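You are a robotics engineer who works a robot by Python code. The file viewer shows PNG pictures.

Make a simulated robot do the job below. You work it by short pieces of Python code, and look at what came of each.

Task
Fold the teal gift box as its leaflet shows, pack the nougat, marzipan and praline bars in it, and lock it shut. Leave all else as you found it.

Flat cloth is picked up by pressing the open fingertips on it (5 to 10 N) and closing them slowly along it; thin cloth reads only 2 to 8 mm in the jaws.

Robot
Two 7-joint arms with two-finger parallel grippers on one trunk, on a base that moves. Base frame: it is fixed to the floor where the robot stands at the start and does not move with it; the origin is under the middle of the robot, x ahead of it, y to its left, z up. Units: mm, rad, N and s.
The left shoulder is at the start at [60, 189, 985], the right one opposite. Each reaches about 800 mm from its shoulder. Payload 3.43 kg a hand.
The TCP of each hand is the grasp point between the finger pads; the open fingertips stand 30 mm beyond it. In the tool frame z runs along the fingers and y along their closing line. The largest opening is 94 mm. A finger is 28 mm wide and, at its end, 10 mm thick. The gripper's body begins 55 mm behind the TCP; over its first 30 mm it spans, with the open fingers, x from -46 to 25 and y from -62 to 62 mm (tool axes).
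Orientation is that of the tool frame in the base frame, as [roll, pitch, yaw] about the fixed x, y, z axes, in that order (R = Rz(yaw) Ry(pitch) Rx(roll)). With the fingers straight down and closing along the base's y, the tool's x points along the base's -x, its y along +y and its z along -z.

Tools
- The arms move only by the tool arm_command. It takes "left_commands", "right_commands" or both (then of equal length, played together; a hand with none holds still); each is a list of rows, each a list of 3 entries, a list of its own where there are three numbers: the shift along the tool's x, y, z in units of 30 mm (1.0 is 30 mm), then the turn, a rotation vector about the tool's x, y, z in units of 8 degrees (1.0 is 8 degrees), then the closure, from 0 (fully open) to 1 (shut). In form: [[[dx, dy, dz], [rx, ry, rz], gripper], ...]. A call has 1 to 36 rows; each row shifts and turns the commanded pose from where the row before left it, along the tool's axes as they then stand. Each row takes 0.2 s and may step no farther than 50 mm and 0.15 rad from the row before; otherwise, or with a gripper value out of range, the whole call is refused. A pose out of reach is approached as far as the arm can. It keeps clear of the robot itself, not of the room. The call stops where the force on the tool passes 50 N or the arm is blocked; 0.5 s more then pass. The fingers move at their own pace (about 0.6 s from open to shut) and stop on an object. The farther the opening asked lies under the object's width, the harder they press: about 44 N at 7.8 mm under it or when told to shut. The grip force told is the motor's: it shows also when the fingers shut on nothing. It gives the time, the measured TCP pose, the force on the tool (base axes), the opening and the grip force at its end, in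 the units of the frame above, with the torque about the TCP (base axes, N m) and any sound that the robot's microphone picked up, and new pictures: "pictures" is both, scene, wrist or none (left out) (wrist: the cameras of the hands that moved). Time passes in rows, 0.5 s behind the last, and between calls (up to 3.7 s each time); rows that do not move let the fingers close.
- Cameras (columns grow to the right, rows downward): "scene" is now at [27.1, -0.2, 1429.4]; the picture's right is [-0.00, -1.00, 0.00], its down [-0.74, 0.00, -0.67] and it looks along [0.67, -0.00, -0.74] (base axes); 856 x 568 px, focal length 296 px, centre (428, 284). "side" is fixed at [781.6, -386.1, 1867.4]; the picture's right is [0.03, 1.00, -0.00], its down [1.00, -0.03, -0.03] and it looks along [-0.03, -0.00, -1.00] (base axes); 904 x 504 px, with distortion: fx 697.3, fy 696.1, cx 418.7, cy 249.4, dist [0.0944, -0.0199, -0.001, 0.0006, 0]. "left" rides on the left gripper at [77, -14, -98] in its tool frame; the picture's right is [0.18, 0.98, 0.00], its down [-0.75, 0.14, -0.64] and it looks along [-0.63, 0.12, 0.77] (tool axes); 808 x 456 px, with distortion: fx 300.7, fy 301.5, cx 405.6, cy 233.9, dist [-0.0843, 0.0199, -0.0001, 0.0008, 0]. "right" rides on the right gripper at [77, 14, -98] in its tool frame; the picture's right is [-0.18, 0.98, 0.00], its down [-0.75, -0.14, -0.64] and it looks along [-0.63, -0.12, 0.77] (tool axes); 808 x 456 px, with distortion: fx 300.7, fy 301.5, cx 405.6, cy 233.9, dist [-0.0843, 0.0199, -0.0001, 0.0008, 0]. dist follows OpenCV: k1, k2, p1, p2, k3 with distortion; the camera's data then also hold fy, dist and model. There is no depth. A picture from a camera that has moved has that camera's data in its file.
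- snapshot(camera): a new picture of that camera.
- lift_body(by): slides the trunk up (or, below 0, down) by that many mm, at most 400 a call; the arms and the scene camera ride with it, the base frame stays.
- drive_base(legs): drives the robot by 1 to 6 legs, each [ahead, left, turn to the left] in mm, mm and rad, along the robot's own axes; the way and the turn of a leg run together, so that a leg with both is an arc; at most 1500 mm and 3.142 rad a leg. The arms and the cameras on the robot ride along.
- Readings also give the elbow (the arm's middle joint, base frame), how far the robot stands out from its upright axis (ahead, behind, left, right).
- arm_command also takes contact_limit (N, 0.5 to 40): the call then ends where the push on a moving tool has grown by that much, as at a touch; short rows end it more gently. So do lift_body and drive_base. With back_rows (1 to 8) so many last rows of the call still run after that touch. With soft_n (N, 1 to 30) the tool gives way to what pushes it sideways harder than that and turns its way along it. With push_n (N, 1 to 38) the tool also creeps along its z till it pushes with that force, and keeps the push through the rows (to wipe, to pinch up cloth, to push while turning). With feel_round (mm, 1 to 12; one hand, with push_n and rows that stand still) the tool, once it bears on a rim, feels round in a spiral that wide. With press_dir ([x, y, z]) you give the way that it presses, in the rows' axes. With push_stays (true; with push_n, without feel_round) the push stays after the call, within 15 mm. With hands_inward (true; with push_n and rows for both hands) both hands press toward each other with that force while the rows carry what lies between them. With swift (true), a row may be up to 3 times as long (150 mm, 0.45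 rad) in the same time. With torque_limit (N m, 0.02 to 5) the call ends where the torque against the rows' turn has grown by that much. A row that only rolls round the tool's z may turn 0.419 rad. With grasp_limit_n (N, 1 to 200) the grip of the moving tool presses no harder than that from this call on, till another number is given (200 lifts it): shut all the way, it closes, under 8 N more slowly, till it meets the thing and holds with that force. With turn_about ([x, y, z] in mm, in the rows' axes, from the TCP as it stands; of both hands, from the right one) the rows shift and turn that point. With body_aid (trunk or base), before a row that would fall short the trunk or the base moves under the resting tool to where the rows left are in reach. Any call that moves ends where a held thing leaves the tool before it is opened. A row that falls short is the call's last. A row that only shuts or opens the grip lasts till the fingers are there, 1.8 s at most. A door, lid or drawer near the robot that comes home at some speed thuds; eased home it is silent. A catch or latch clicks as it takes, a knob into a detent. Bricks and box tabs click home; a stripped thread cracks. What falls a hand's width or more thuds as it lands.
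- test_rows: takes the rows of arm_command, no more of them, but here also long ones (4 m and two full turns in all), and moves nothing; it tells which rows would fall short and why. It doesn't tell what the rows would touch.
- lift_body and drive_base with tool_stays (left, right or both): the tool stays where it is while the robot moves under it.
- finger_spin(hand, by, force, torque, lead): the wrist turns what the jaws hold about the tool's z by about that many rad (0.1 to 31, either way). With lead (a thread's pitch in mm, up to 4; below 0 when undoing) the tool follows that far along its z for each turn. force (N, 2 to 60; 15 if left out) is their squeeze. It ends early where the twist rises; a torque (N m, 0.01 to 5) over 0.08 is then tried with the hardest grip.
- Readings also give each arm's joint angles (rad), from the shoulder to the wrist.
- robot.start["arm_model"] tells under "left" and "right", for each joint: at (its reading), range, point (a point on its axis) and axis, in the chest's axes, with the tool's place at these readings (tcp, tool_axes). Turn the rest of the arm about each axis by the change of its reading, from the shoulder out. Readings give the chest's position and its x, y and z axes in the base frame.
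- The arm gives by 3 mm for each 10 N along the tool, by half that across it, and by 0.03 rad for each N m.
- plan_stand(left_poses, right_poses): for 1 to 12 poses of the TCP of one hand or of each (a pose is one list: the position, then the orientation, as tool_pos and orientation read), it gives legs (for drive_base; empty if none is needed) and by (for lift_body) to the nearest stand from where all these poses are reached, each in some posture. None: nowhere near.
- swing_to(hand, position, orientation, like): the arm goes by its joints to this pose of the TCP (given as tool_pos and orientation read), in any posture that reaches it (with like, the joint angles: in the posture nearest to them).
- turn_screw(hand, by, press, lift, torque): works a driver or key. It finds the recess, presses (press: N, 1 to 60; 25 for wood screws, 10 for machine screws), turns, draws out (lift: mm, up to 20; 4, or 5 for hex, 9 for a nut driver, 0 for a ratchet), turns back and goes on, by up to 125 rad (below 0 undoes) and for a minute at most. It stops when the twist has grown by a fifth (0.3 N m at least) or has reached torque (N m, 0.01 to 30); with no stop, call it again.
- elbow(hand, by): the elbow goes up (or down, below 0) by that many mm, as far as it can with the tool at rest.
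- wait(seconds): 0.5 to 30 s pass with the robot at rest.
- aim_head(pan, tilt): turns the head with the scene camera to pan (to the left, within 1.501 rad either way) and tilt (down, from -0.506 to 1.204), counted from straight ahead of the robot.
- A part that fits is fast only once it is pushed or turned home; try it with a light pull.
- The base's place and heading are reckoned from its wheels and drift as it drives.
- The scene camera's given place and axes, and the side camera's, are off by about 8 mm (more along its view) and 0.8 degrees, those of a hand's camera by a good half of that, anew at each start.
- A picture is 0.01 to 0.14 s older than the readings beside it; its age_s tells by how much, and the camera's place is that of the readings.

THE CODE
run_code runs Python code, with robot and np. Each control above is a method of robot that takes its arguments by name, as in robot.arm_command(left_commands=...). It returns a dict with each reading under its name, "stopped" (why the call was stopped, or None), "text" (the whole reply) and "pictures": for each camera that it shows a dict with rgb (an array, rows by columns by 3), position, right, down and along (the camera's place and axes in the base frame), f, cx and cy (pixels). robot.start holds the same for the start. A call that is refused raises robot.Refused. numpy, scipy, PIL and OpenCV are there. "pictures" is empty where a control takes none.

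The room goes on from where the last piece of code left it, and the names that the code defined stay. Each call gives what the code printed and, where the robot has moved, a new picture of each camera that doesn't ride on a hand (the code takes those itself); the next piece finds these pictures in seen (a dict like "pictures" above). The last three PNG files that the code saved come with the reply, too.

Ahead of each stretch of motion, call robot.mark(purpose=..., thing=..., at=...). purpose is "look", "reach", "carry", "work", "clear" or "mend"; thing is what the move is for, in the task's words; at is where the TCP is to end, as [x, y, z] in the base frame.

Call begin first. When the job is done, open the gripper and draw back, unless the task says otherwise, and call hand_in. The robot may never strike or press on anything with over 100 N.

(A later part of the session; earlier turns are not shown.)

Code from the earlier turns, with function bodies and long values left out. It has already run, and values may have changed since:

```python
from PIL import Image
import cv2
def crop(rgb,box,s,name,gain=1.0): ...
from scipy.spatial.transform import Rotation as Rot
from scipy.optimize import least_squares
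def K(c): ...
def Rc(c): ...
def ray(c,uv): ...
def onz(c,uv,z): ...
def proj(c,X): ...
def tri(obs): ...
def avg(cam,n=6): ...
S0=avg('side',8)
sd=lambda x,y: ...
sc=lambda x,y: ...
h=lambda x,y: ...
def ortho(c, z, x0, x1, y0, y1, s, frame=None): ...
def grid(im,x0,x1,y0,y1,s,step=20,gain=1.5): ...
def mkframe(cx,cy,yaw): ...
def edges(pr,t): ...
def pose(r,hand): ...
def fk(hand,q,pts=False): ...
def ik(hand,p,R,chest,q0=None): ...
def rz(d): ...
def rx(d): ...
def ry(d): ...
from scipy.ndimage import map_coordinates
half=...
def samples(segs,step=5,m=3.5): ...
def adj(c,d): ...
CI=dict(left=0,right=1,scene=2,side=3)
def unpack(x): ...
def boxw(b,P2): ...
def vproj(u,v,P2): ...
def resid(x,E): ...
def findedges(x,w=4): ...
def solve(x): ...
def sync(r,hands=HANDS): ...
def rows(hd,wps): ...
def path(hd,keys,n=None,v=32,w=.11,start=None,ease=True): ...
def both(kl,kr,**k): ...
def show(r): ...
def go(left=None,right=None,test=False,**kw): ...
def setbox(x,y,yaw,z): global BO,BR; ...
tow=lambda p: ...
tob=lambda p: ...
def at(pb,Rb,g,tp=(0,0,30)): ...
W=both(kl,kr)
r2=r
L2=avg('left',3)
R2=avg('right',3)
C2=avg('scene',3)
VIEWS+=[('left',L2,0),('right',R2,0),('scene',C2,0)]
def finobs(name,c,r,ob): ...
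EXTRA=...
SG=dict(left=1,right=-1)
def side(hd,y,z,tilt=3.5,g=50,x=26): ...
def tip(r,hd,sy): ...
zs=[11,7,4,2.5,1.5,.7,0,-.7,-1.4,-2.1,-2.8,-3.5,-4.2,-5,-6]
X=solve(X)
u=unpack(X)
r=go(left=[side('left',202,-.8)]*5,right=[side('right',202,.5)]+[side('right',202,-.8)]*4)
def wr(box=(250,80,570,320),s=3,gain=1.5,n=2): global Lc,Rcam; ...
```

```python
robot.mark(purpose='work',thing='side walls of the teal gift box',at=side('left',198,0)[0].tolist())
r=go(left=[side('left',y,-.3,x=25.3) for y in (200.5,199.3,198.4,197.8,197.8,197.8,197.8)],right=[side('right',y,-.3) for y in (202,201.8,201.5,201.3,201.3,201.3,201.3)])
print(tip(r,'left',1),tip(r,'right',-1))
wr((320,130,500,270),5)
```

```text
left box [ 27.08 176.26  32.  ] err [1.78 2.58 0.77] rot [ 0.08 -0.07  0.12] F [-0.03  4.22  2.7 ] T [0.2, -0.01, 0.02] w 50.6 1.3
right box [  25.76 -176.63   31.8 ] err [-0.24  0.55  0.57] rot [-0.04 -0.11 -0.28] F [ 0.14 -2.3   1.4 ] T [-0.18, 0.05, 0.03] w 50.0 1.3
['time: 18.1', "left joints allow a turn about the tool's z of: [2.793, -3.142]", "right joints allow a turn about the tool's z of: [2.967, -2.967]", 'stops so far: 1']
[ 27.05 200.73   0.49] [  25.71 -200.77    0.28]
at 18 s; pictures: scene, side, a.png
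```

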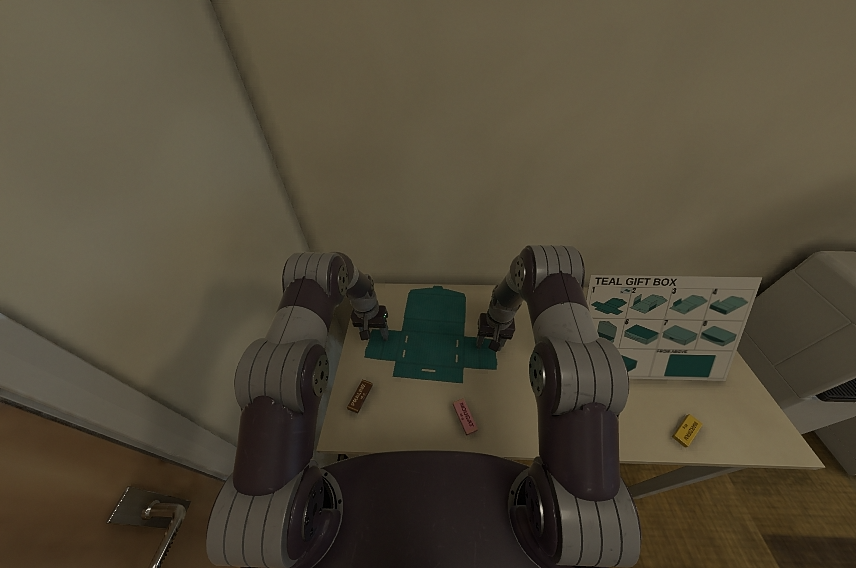

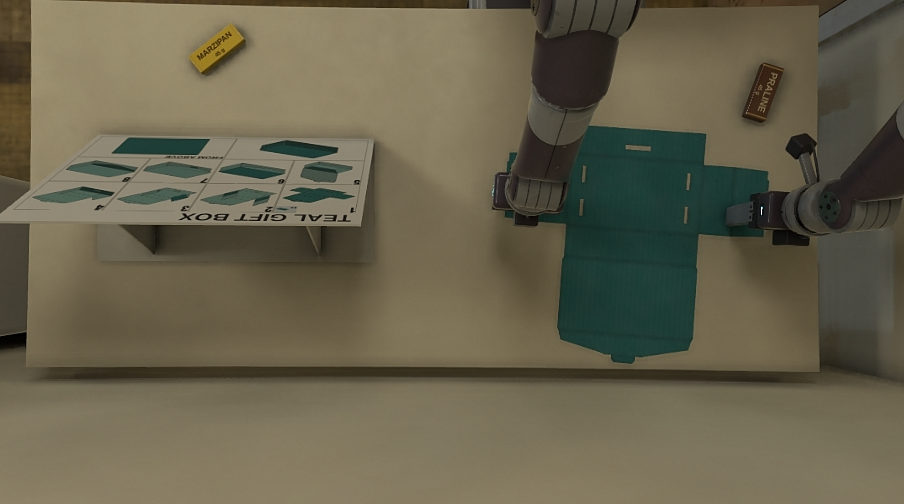

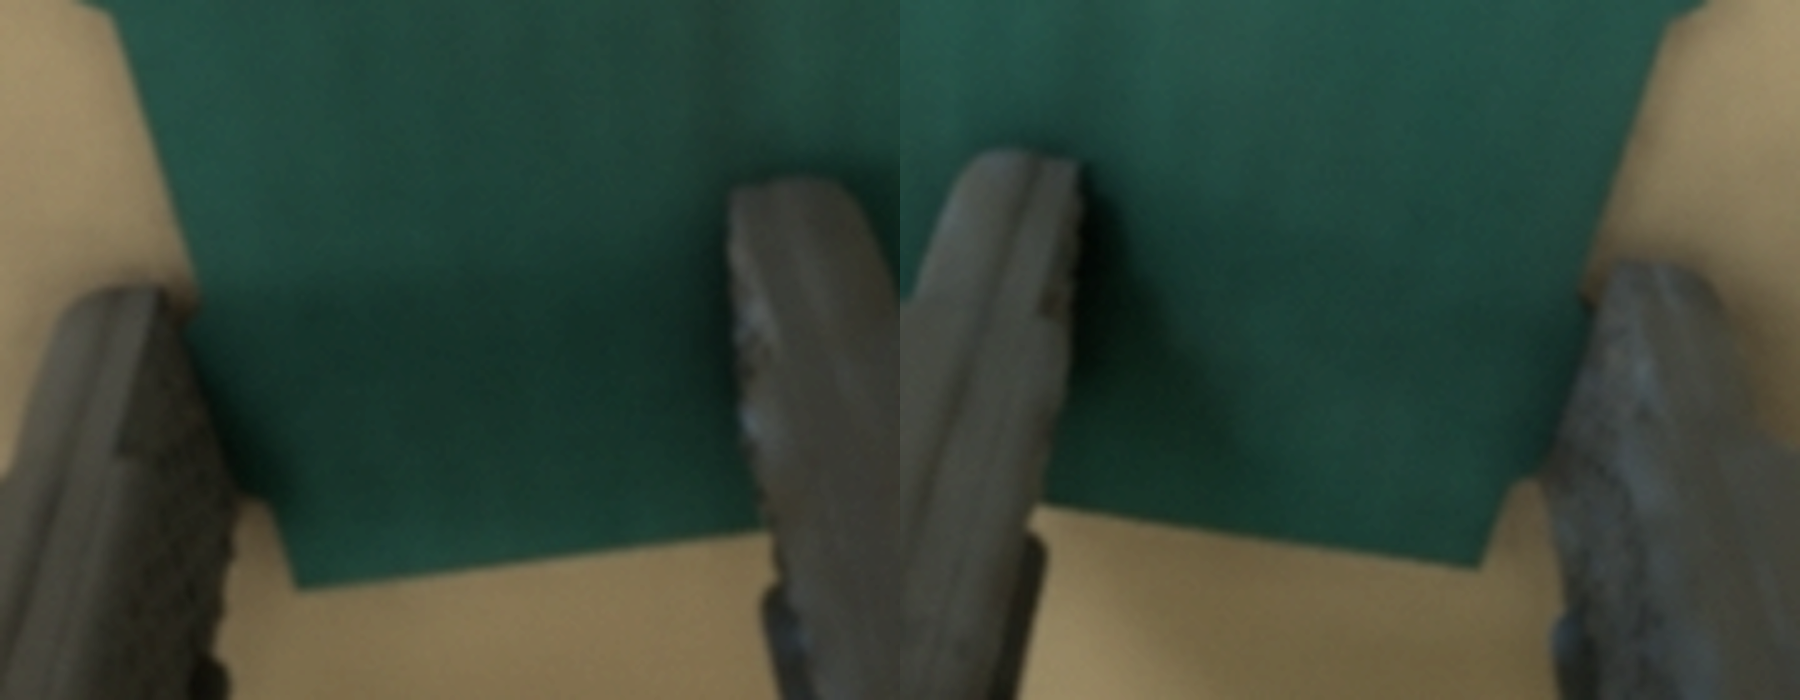

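```python
robot.mark(purpose='work',thing='side walls of the teal gift box',at=side('left',192,24)[0].tolist())
ph=np.radians([0,1.5,4,7,10,13,16,19,22,25,27,27,27])
arc=[(52*(1-np.cos(a))+.35,52*np.sin(a)-.1) for a in ph]
r=go(left=[side('left',197.8-d,z,x=25.3) for d,z in arc],right=[side('right',201.3-d,z) for d,z in arc])
print(tip(r,'left',1),tip(r,'right',-1))
wr((220,30,620,330),2.3)
def scn(box=(340,270,540,400),s=7):
    global Cc
    Cc=avg('scene',2);crop(Cc['rgb'],box,s,'b.png',1.7)
scn()
```

```text
left box [ 25.1  168.12  55.7 ] err [-0.2   0.45  0.66] rot [-0.31  0.03 -0.05] F [-0.25  0.48  0.7 ] T [-0.01, -0.01, -0.04] w 50.1 0.1
right box [  25.85 -171.6    52.1 ] err [-0.15 -0.44 -2.94] rot [ 0.24 -0.14 -0.33] F [-0.49 -0.15  0.4 ] T [-0.01, 0.0, 0.0] w 50.0 0.1
['time: 20.8', "left joints allow a turn about the tool's z of: [2.793, -3.142]", "right joints allow a turn about the tool's z of: [2.967, -2.967]", 'stops so far: 1']
[ 25.12 192.11  24.03] [  25.77 -195.58   20.46]
at 21 s; pictures: scene, side, a.png, b.png
```

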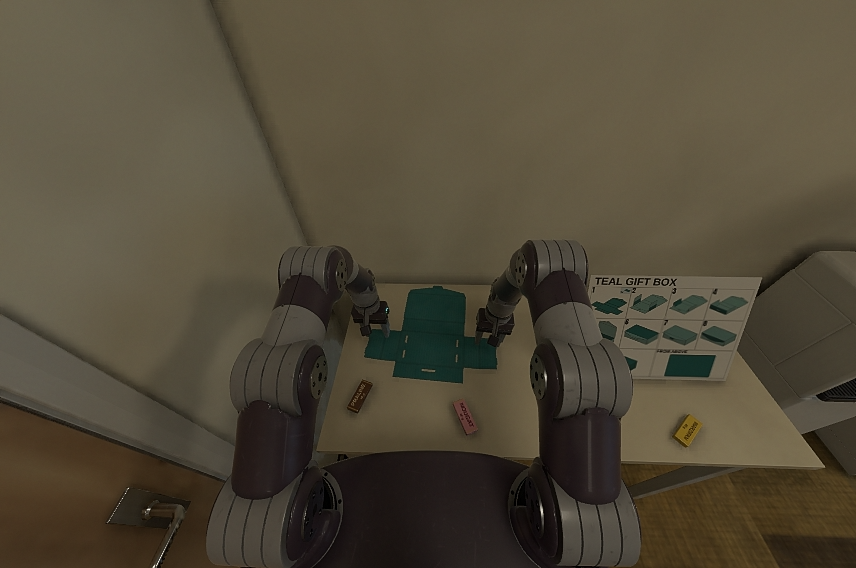

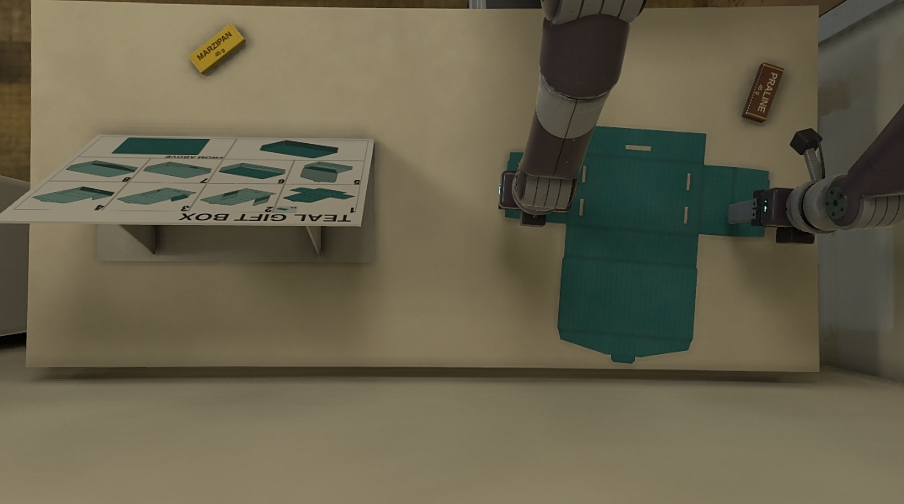

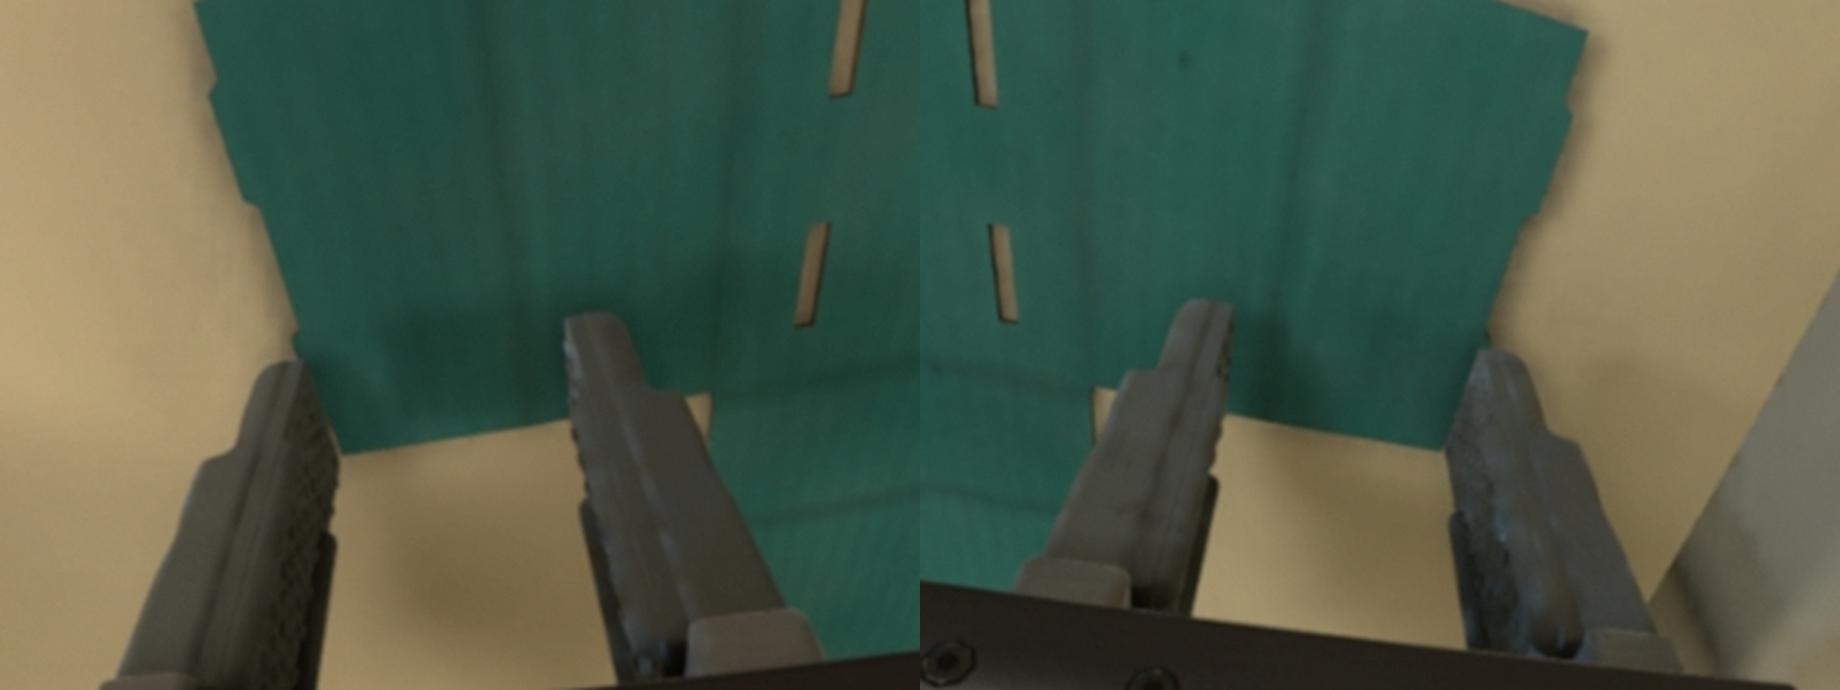

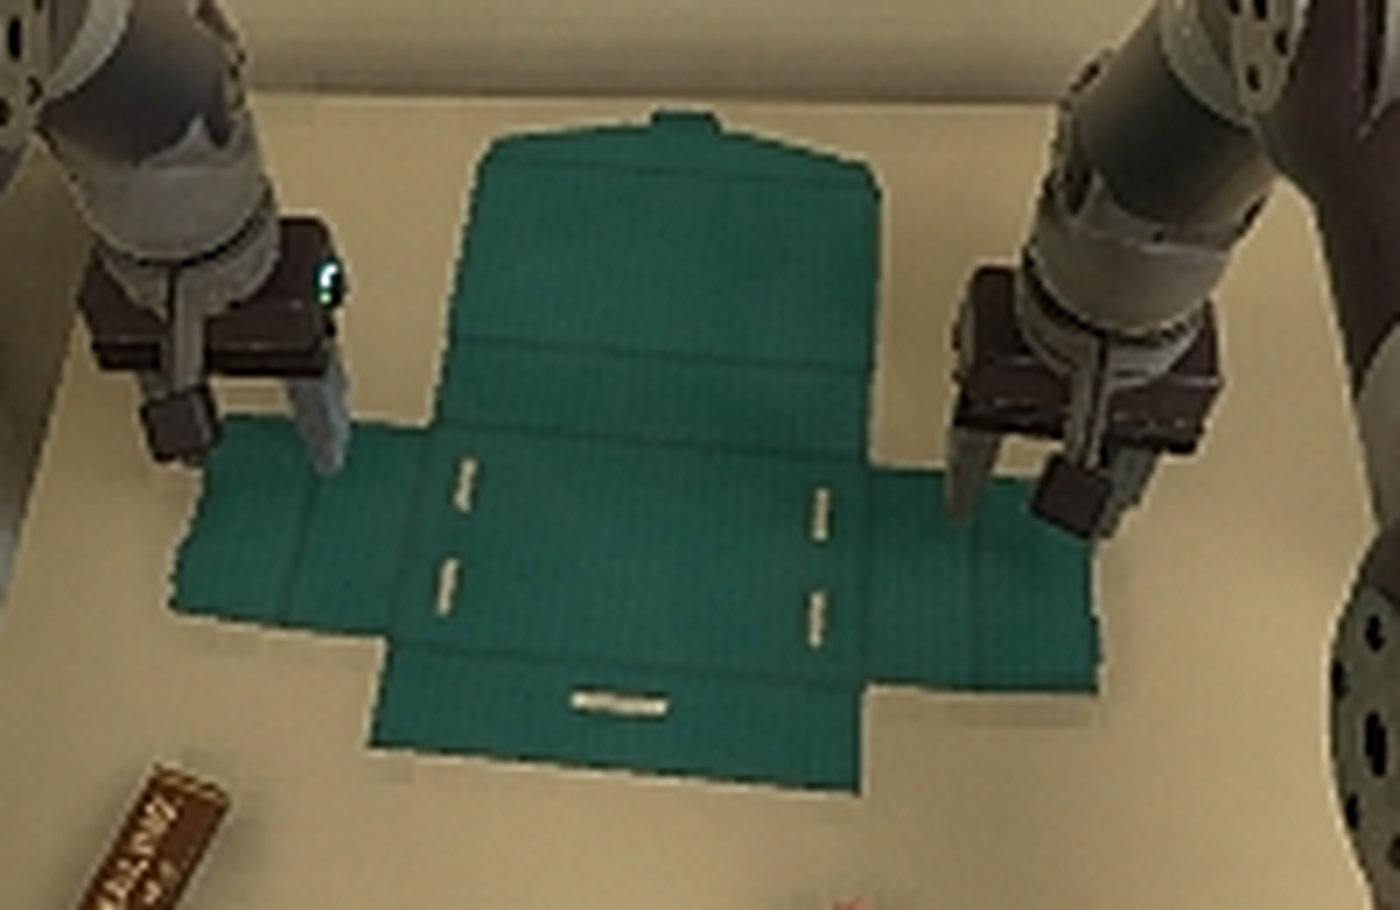

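```python
CAL=unpack(X)['cam']
def cal(name,c): return adj(c,CAL[CI[name]])
def mir(pl): return [(x,-y) for x,y in pl][::-1]
PAN=dict(base=[(-56,-100.7),(-56,100.7),(56,100.7),(56,-100.7)],
 oL=[(-53.5,100.7),(-53.5,147.25),(53.5,147.25),(53.5,100.7)],
 iL=half[3:15],front=[(-101.75,-100.7),(-101.75,100.7),(-56,100.7),(-56,-100.7)],
 back=[(56,-100.7),(56,100.7),(104,100.7),(104,-100.7)],lid=[(104,-102.6),(104,102.6),(218,102.6),(218,-102.6)],
 flap=[(218,-101.5),(218,101.5),(232.5,96.5),(250,29),(250,-29),(232.5,-96.5)],tab=[(250,-18.2),(250,18.2),(256,18.2),(261,14),(261,-14),(256,-18.2)])
PAN['oR']=mir(PAN['oL']);PAN['iR']=mir(PAN['iL'])
HING=dict(oL=('base',(0,100.7),(1,0,0)),iL=('oL',(0,147.25),(1,0,0)),oR=('base',(0,-100.7),(-1,0,0)),iR=('oR',(0,-147.25),(-1,0,0)),front=('base',(-56,0),(0,1,0)),
 back=('base',(56,0),(0,-1,0)),lid=('back',(104,0),(0,-1,0)),flap=('lid',(218,0),(0,-1,0)),tab=('flap',(250,0),(0,-1,0)))
HOLES=[('front',[(-69,-19.5),(-69,19.5),(-76,19.5),(-76,-19.5)])]+[('base',[(x1,y0),(x1,y1),(x0_,y1),(x0_,y0)]) for x0_,x1 in((-38.8,-13.2),(13.2,38.8)) for y0,y1 in((77.2,82),(-82,-77.2))]
ST=dict(x=BO[0],y=BO[1],yaw=np.degrees(u['box'][2]),z=781.3,roll=0,pitch=0,**{k:0. for k in HING})
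def frames(st):
    F={'base':(rz(st['yaw'])@ry(st['pitch'])@rx(st['roll']),np.array([st['x'],st['y'],st['z']]))}
    for k,(par,p,a) in HING.items():
        R,t=F[par];p=np.array([*p,0.]);Ri=Rot.from_rotvec(np.array(a)*np.radians(st[k])).as_matrix();F[k]=(R@Ri,t+R@(p-Ri@p))
    return F
def pw(F,k,P2):
    P2=np.atleast_2d(np.array(P2,float));return P2@F[k][0][:,:2].T+F[k][1]
def draw(c,st,box,s,gain=1.5):
    im=np.clip(cv2.resize(c['rgb'][box[1]:box[3],box[0]:box[2]],None,fx=s,fy=s,interpolation=cv2.INTER_CUBIC)*gain,0,255).astype(np.uint8).copy();F=frames(st)
    for k,pl in list(PAN.items())+HOLES:
        pl=np.array(list(pl)+[pl[0]],float)
        for a,b in zip(pl,pl[1:]):
            W=pw(F,k,np.linspace(a,b,max(2,int(np.linalg.norm(a-b)/4))));q=(W-c['position'])@Rc(c).T
            ok=(q[:,2]>10)&(np.hypot(q[:,0],q[:,1])<1.9*q[:,2])
            if ok.any():
                for uv in (proj(c,W[ok])-box[:2]+.5)*s-.5: cv2.circle(im,(int(round(uv[0])),int(round(uv[1]))),1,(255,40,40),-1)
    return im
PS={k:samples(list(zip(pl,list(pl[1:])+[pl[0]])),4,2) for k,pl in PAN.items()}
for k,pl in HOLES: PS[k]=PS[k]+samples(list(zip(pl,pl[1:]+[pl[0]])),4,1.5)
def fit(st,cams,free,ws=(8,5,3,3),verbose=True):
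    st=dict(st);v0=np.array([st[k] for k in free],float)
    for w in ws:
        F=frames(st);E=[]
        for c in cams:
            im=c['rgb'].astype(float);tl=im[...,0]-.72*im[...,1]
            for k in PAN:
                p2=np.array([s[0] for s in PS[k]]);nn=np.array([s[1] for s in PS[k]]);W=pw(F,k,p2);q=(W-c['position'])@Rc(c).T
                ok=(q[:,2]>10)&(np.hypot(q[:,0],q[:,1])<1.9*q[:,2])
                if not ok.any(): continue
                p2=p2[ok];nn=nn[ok];a=proj(c,W[ok]);t=proj(c,pw(F,k,p2+np.stack([nn[:,1],-nn[:,0]],1)))-a;o=proj(c,pw(F,k,p2+nn))-a
                n=np.stack([-t[:,1],t[:,0]],1);n/=np.linalg.norm(n,axis=1)[:,None]+1e-9;n*=np.sign((n*o).sum(1))[:,None]
                ww=w if im.shape[1]==808 else max(2.5,w/2)
                ts=np.arange(-ww,ww+.01,.25);Q=a[:,None]+ts[None,:,None]*n[:,None]
                ins=(Q.min((1,2))>1)&(Q[...,0].max(1)<im.shape[1]-2)&(Q[...,1].max(1)<im.shape[0]-2)
                pr=np.stack([map_coordinates(im[...,j],[Q[...,1],Q[...,0]],order=1) for j in range(3)],-1);i0=pr[:,:3].mean(1);o0=pr[:,-3:].mean(1)
                good=ins&(i0[:,1]>1.5*i0[:,0])&(i0[:,1]>18)&(o0[:,0]>60)&(o0[:,0]>1.3*o0[:,2])&(o0[:,1]>.75*o0[:,0])
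                uv=[]
                for i in np.nonzero(good)[0]:
                    y=pr[i,:,0];mid=(i0[i,0]+min(o0[i,0],y.max()))/2;j=max(1,np.argmax(y>mid));uv.append(a[i]+(ts[j-1]+.25*(mid-y[j-1])/(y[j]-y[j-1]+1e-9))*n[i])
                if uv: E.append((c,k,p2[good],np.array(uv),n[good]))
        def f(v):
            s2=dict(st);s2.update(zip(free,v));F=frames(s2)
            return np.concatenate([((proj(c,pw(F,k,p2))-uv)*n).sum(1) for c,k,p2,uv,n in E]+[(v-v0)*.03])
        s=least_squares(f,[st[k] for k in free],loss='cauchy',f_scale=max(.7,w/4));st.update(zip(free,s.x))
    if verbose:
        sdv=np.sqrt(np.diag(np.linalg.pinv(s.jac.T@s.jac)))
        print({k:(round(float(st[k]),1),round(float(e),1)) for k,e in zip(free,sdv)},'n',len(s.fun),'med',round(np.median(abs(s.fun)),2))
    return st
def cams(n=2):
    global CM
    CM={k:cal(k,avg(k,n)) for k in CI};return list(CM.values())
def views(st,wb=(100,0,700,340),s=1.5):
    Image.fromarray(np.hstack([draw(CM[k],st,wb,s) for k in('right','left')])).save('a.png')
    Image.fromarray(np.hstack([draw(CM['scene'],st,(350,270,520,400),6,1.7),draw(CM['side'],st,(490,110,790,370),3,1.7)[::-1,::-1]])).save('b.png')
cs=cams();ST.update(iL=5,iR=5)
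ST=fit(ST,cs,['x','y','yaw','oL','iL','oR','iR']);views(ST,(220,0,620,300),2.3)
```

```text
{'x': (669.0, 0.1), 'y': (-46.8, 0.1), 'yaw': (-5.9, 0.0), 'oL': (1.2, 0.6), 'iL': (0.8, 1.5), 'oR': (0.4, 0.6), 'iR': (1.9, 1.6)} n 748 med 0.17
at 21 s; pictures: a.png, b.png
```

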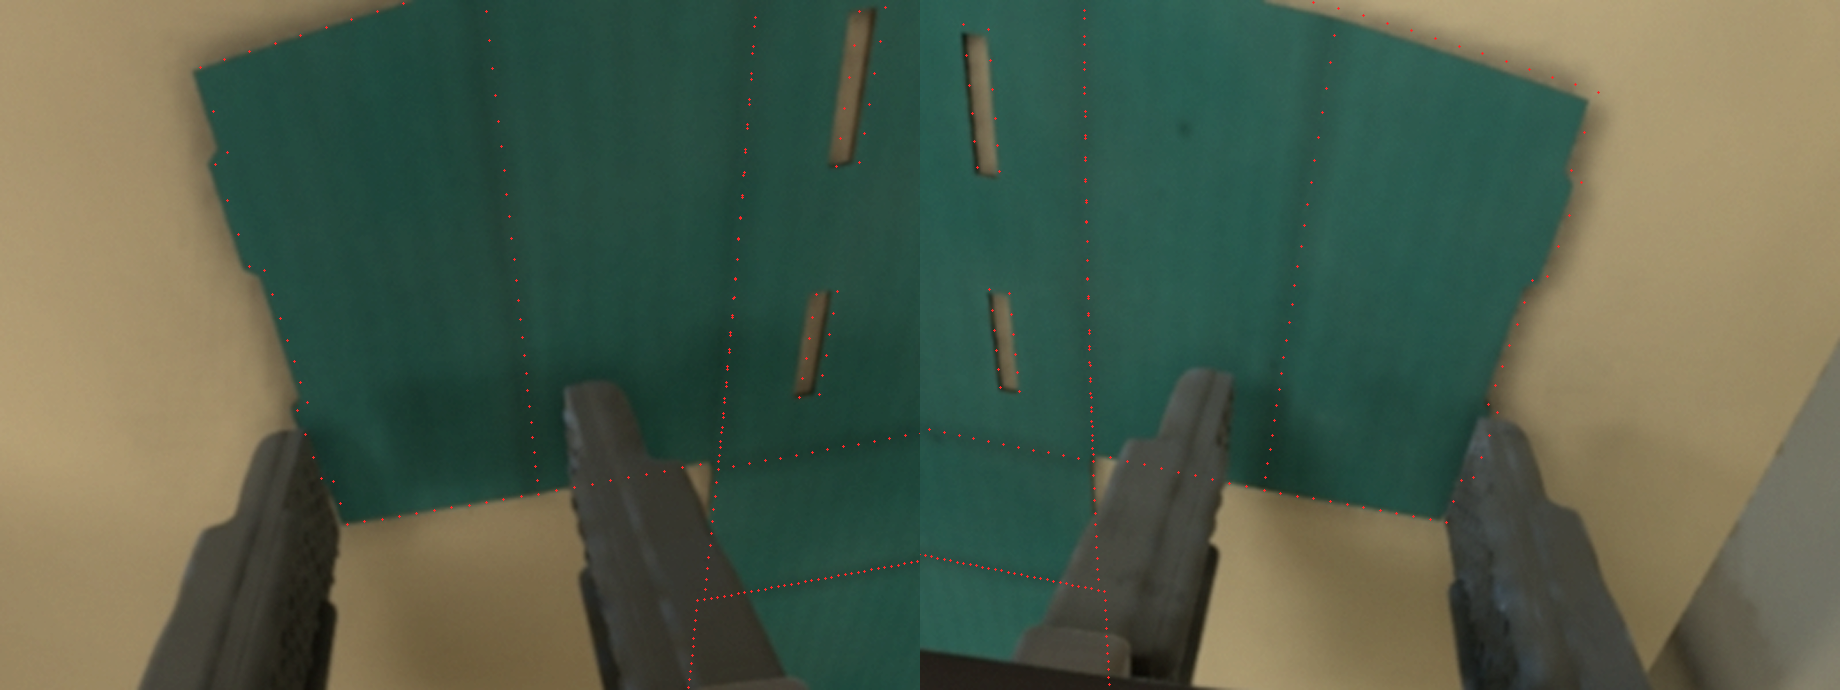

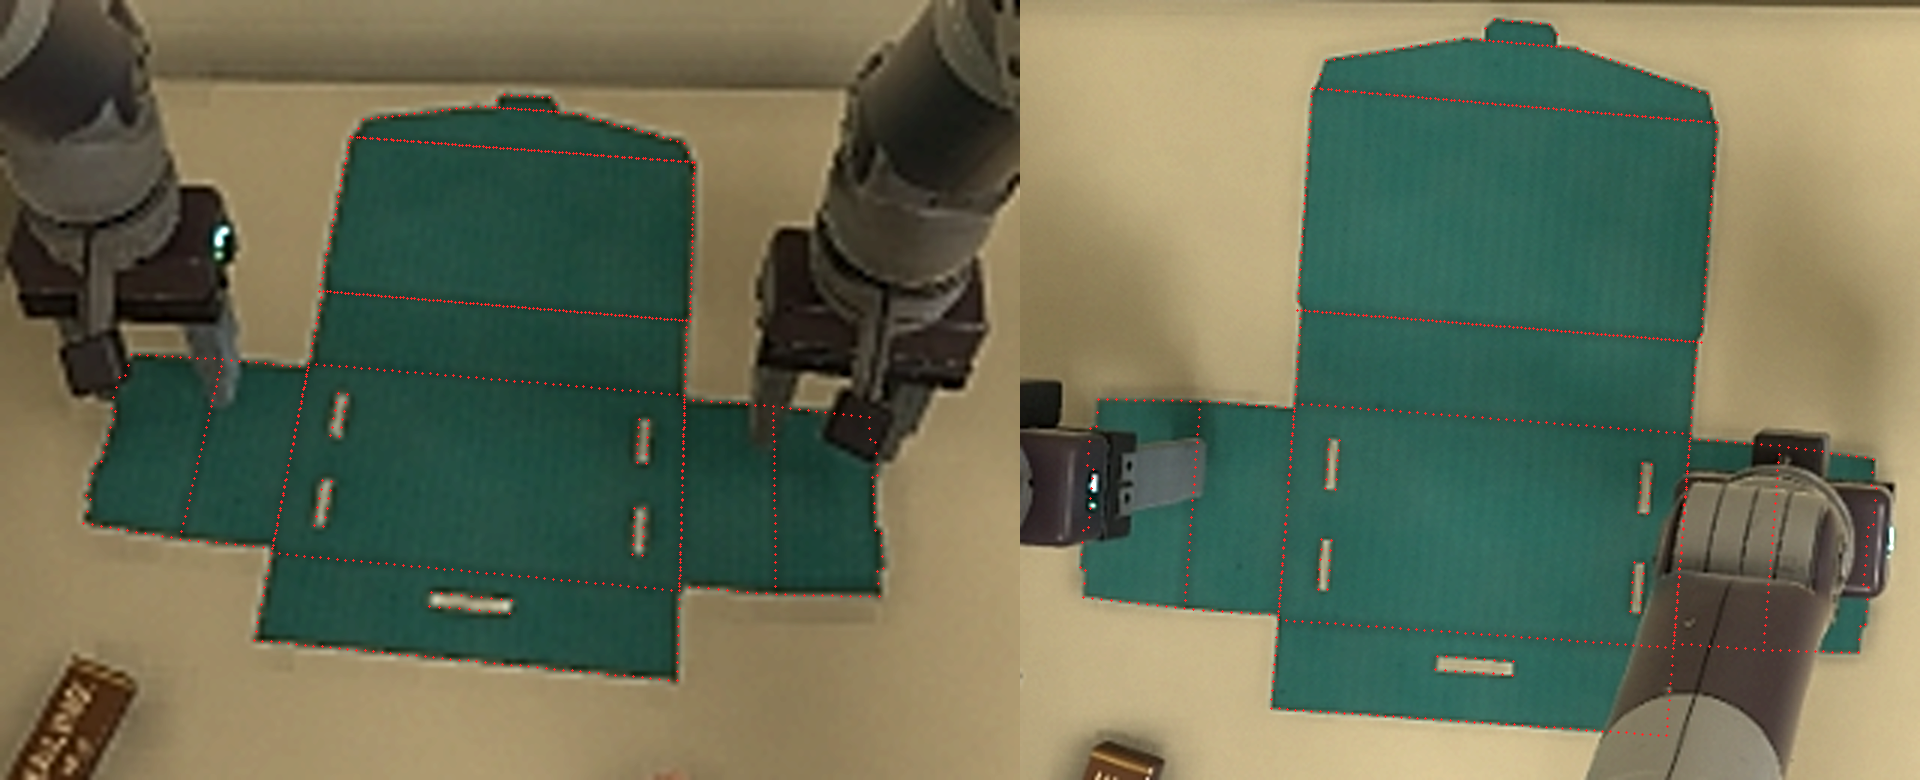

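```python
def tips(st):
    F=frames(st);return tob(pw(F,'iL',(26,199.25))[0])-[0,0,st['z']-780],tob(pw(F,'iR',(26,-199.25))[0])-[0,0,st['z']-780]
for nm,c,fr_ in (('L',CM['left'],['oL','iL']),('R',CM['right'],['oR','iR']),('L2',cal('left',L2),['oL','iL']),('R2',cal('right',R2),['oR','iR'])):
    s=fit(ST,[c],['x','y','z','yaw']+fr_);print(nm,tips(s))
Sx=cal('side',avg('side',6))
for c in (Sx,cal('side',S0)):
    s=fit(ST,[c],['x','y','yaw','iL']);print(tips(s))
print(robot.snapshot(camera='left')['text'])
```

```text
{'x': (669.6, 0.3), 'y': (-47.5, 0.2), 'z': (779.7, 0.2), 'yaw': (-6.2, 0.1), 'oL': (0.9, 0.7), 'iL': (0.4, 1.6)} n 125 med 0.2
L (array([ 27.65, 199.11,   1.98]), array([  25.66, -199.32,    2.4 ]))
{'x': (668.3, 0.3), 'y': (-48.5, 0.2), 'z': (781.7, 0.2), 'yaw': (-5.7, 0.1), 'oR': (-0.2, 0.7), 'iR': (1.3, 1.7)} n 107 med 0.12
R (array([ 24.61, 198.16,   2.84]), array([  26.21, -200.29,    0.89]))
{'x': (669.9, 0.3), 'y': (-47.1, 0.3), 'z': (781.5, 0.2), 'yaw': (-6.1, 0.1), 'oL': (1.5, 1.1), 'iL': (-4.5, 2.9)} n 132 med 0.27
L2 (array([ 27.7 , 199.48,  -1.57]), array([  26.03, -198.89,    2.4 ]))
{'x': (668.3, 0.3), 'y': (-48.9, 0.1), 'z': (782.5, 0.2), 'yaw': (-5.7, 0.1), 'oR': (-0.9, 0.9), 'iR': (-0.1, 2.2)} n 111 med 0.22
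R2 (array([ 24.75, 197.8 ,   2.84]), array([  26.26, -200.64,   -1.67]))
{'x': (669.0, 0.1), 'y': (-46.8, 0.2), 'yaw': (-5.9, 0.1), 'iL': (1.6, 1.4)} n 290 med 0.22
(array([ 26.07, 199.78,   3.54]), array([  25.78, -198.61,    2.4 ]))
{'x': (669.0, 0.1), 'y': (-47.4, 0.2), 'yaw': (-5.9, 0.1), 'iL': (-0.9, 0.9)} n 359 med 0.22
(array([ 25.99, 199.26,   1.29]), array([  26.08, -199.19,    2.4 ]))
taken
at 21 s; pictures: none, as the robot has not moved
```

```python
def sym(lst,**k): return dict(left=[side('left',*a,**k) for a in lst],right=[side('right',*a,**k) for a in lst])
robot.mark(purpose='mend',thing='side walls of the teal gift box',at=side('left',198,1.2,7)[0].tolist())
r=go(**sym([(199,18,4.5),(203.5,11,6),(204.5,5,7),(204,2,7),(203,1.1,7),(201,1.1,7),(199.2,1.1,7),(197.8,1.1,7),(197.8,1.1,7),(197.8,1.1,7)]))
print(tip(r,'left',1),tip(r,'right',-1))
wr((320,130,500,270),5)
lst=[]
for phi,ta,dl in [(4.5,9,2.1),(7,13,2.3),(10,18,2.5),(13,23,2.7),(17,27,3),(21,30,3.3),(25,30,3.6),(25,30,3.6),(25,30,3.6)]:
    a,t=np.radians([phi,ta]);lst.append((147.25+52.5*np.cos(a)-dl-2*np.sin(t),.3+52*np.sin(a)-2*np.cos(t),ta))
print(np.array(lst));go(**sym(lst),test=True)
```

```text
left box [ 25.71 176.82  34.1 ] err [-0.29  1.17  0.06] rot [ 0.19 -0.19 -0.05] F [0.22 7.66 0.4 ] T [0.28, -0.03, -0.01] w 50.9 4.2
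right box [  24.87 -177.73   33.7 ] err [-1.13 -2.08 -0.34] rot [-0.32  0.03 -0.22] F [ -0.07 -10.06   2.2 ] T [-0.39, 0.04, 0.05] w 51.1 4.7
['time: 22.9', "left joints allow a turn about the tool's z of: [2.618, -3.316]", "right joints allow a turn about the tool's z of: [3.142, -2.793]", 'stops so far: 1']
[ 25.83 199.54   1.18] [  24.78 -200.61    0.82]
[[197.18   2.4    9.  ]
 [196.61   4.69  13.  ]
 [195.83   7.43  18.  ]
 [194.92  10.16  23.  ]
 [193.55  13.72  27.  ]
 [191.96  17.2   30.  ]
 [190.23  20.54  30.  ]
 [190.23  20.54  30.  ]
 [190.23  20.54  30.  ]]
every row is in reach
at 23 s; pictures: scene, side, a.png
```

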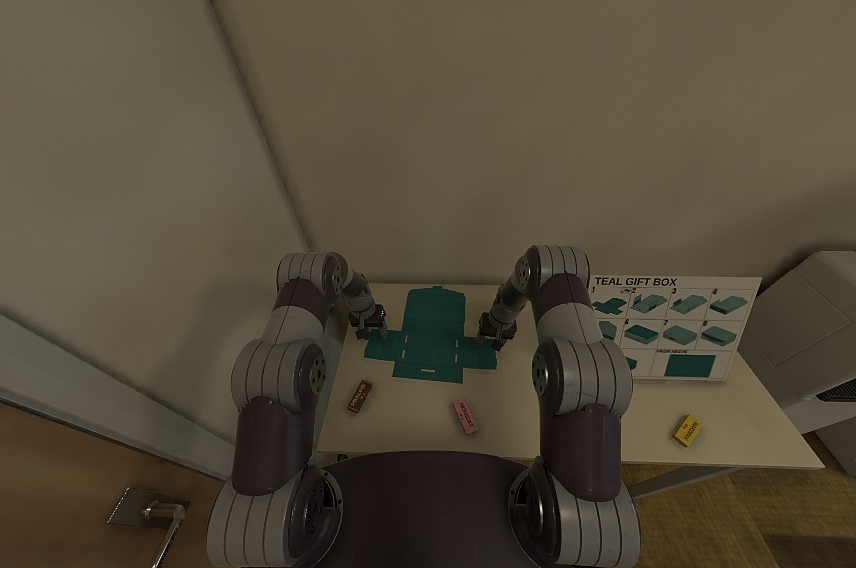

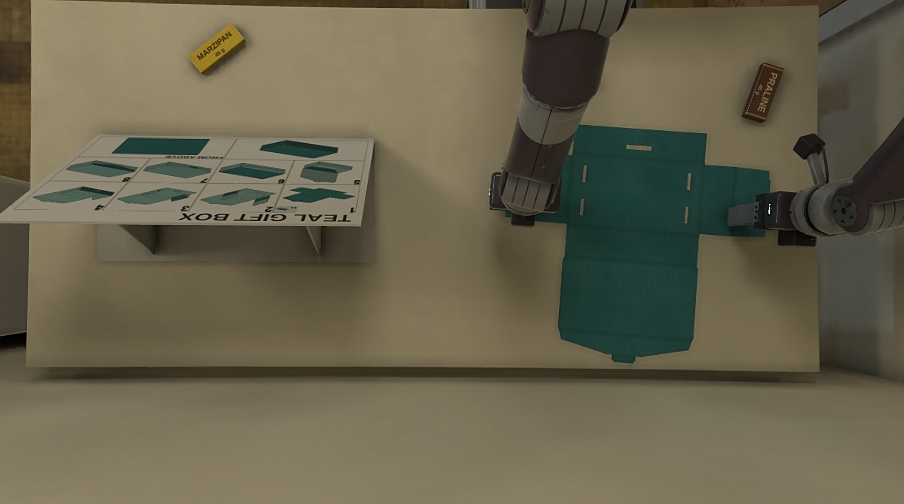

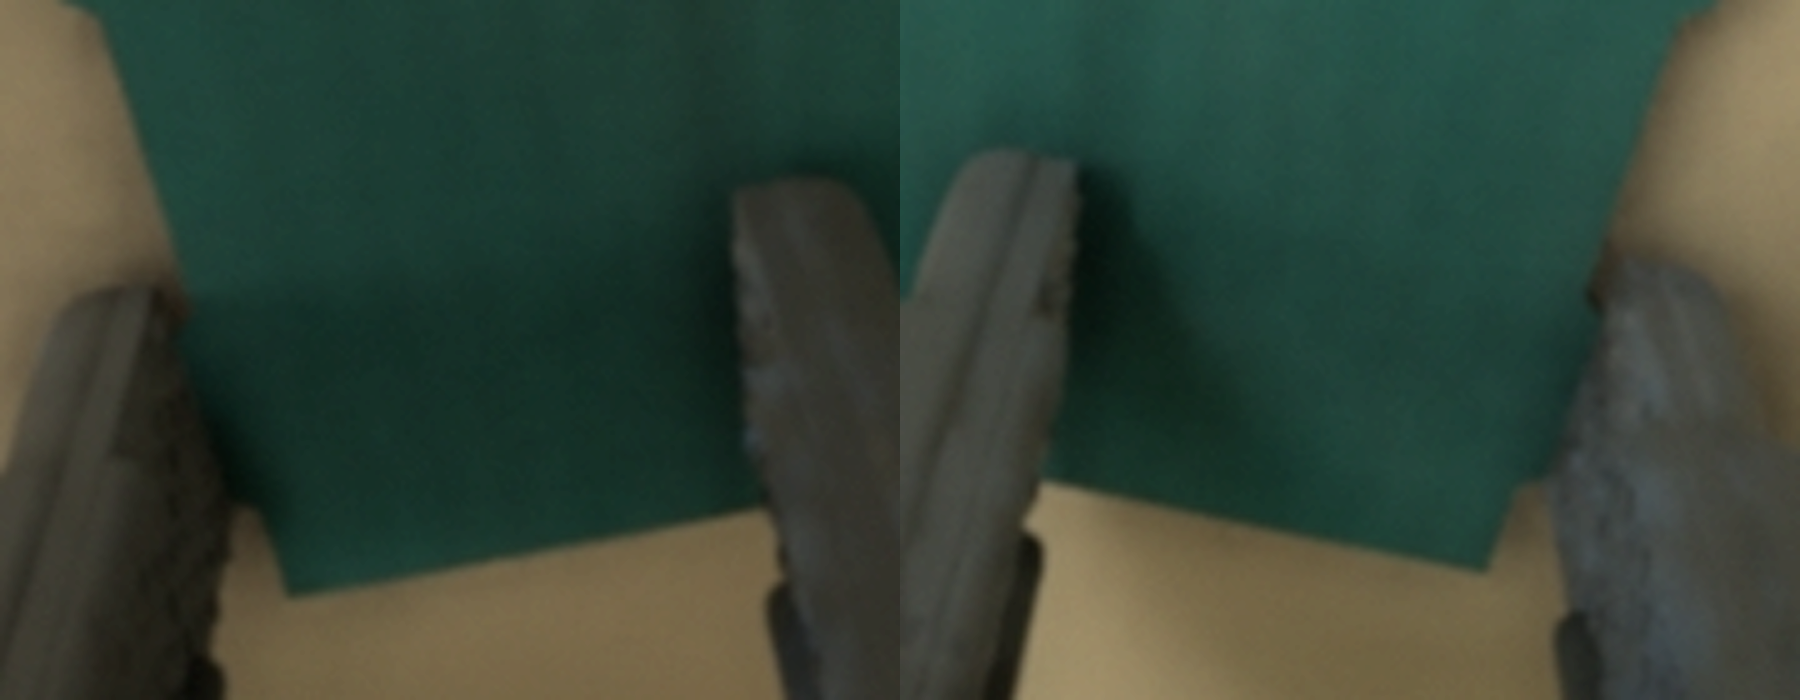

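```python
robot.mark(purpose='work',thing='side walls of the teal gift box',at=side('left',*lst[-1])[0].tolist())
r=go(**sym(lst));print(tip(r,'left',1),tip(r,'right',-1),r['left_elbow'],r['right_elbow'])
cs=cams();ST.update(iL=25,iR=25,oL=1,oR=1)
ST=fit(ST,cs,['x','y','yaw','oL','iL','oR','iR']);views(ST,(220,0,620,300),2.3)
```

```text
left box [ 24.94 183.28  60.4 ] err [-1.06  0.56  0.88] rot [-0.32  0.26  0.18] F [ 0.39  1.05 -0.1 ] T [0.02, 0.0, -0.02] w 50.0 0.8
right box [  26.1  -182.83   59.9 ] err [ 0.1  -0.12  0.38] rot [ 0.18  0.04 -0.39] F [-0.66 -1.38 -1.  ] T [-0.05, 0.0, 0.01] w 50.3 0.4
['time: 25.0', "left joints allow a turn about the tool's z of: [2.269, -3.665]", "right joints allow a turn about the tool's z of: [3.84, -2.269]", 'stops so far: 1']
[ 24.77 190.56  21.38] [  26.01 -190.36   20.82] [537.4, 201.9, 1214.3] [512.4, -297.7, 1244.9]
{'x': (669.6, 0.1), 'y': (-40.6, 0.1), 'yaw': (-6.0, 0.0), 'oL': (18.5, 0.5), 'iL': (7.7, 1.3), 'oR': (11.2, 0.6), 'iR': (4.3, 1.2)} n 849 med 0.22
at 25 s; pictures: scene, side, a.png, b.png
```

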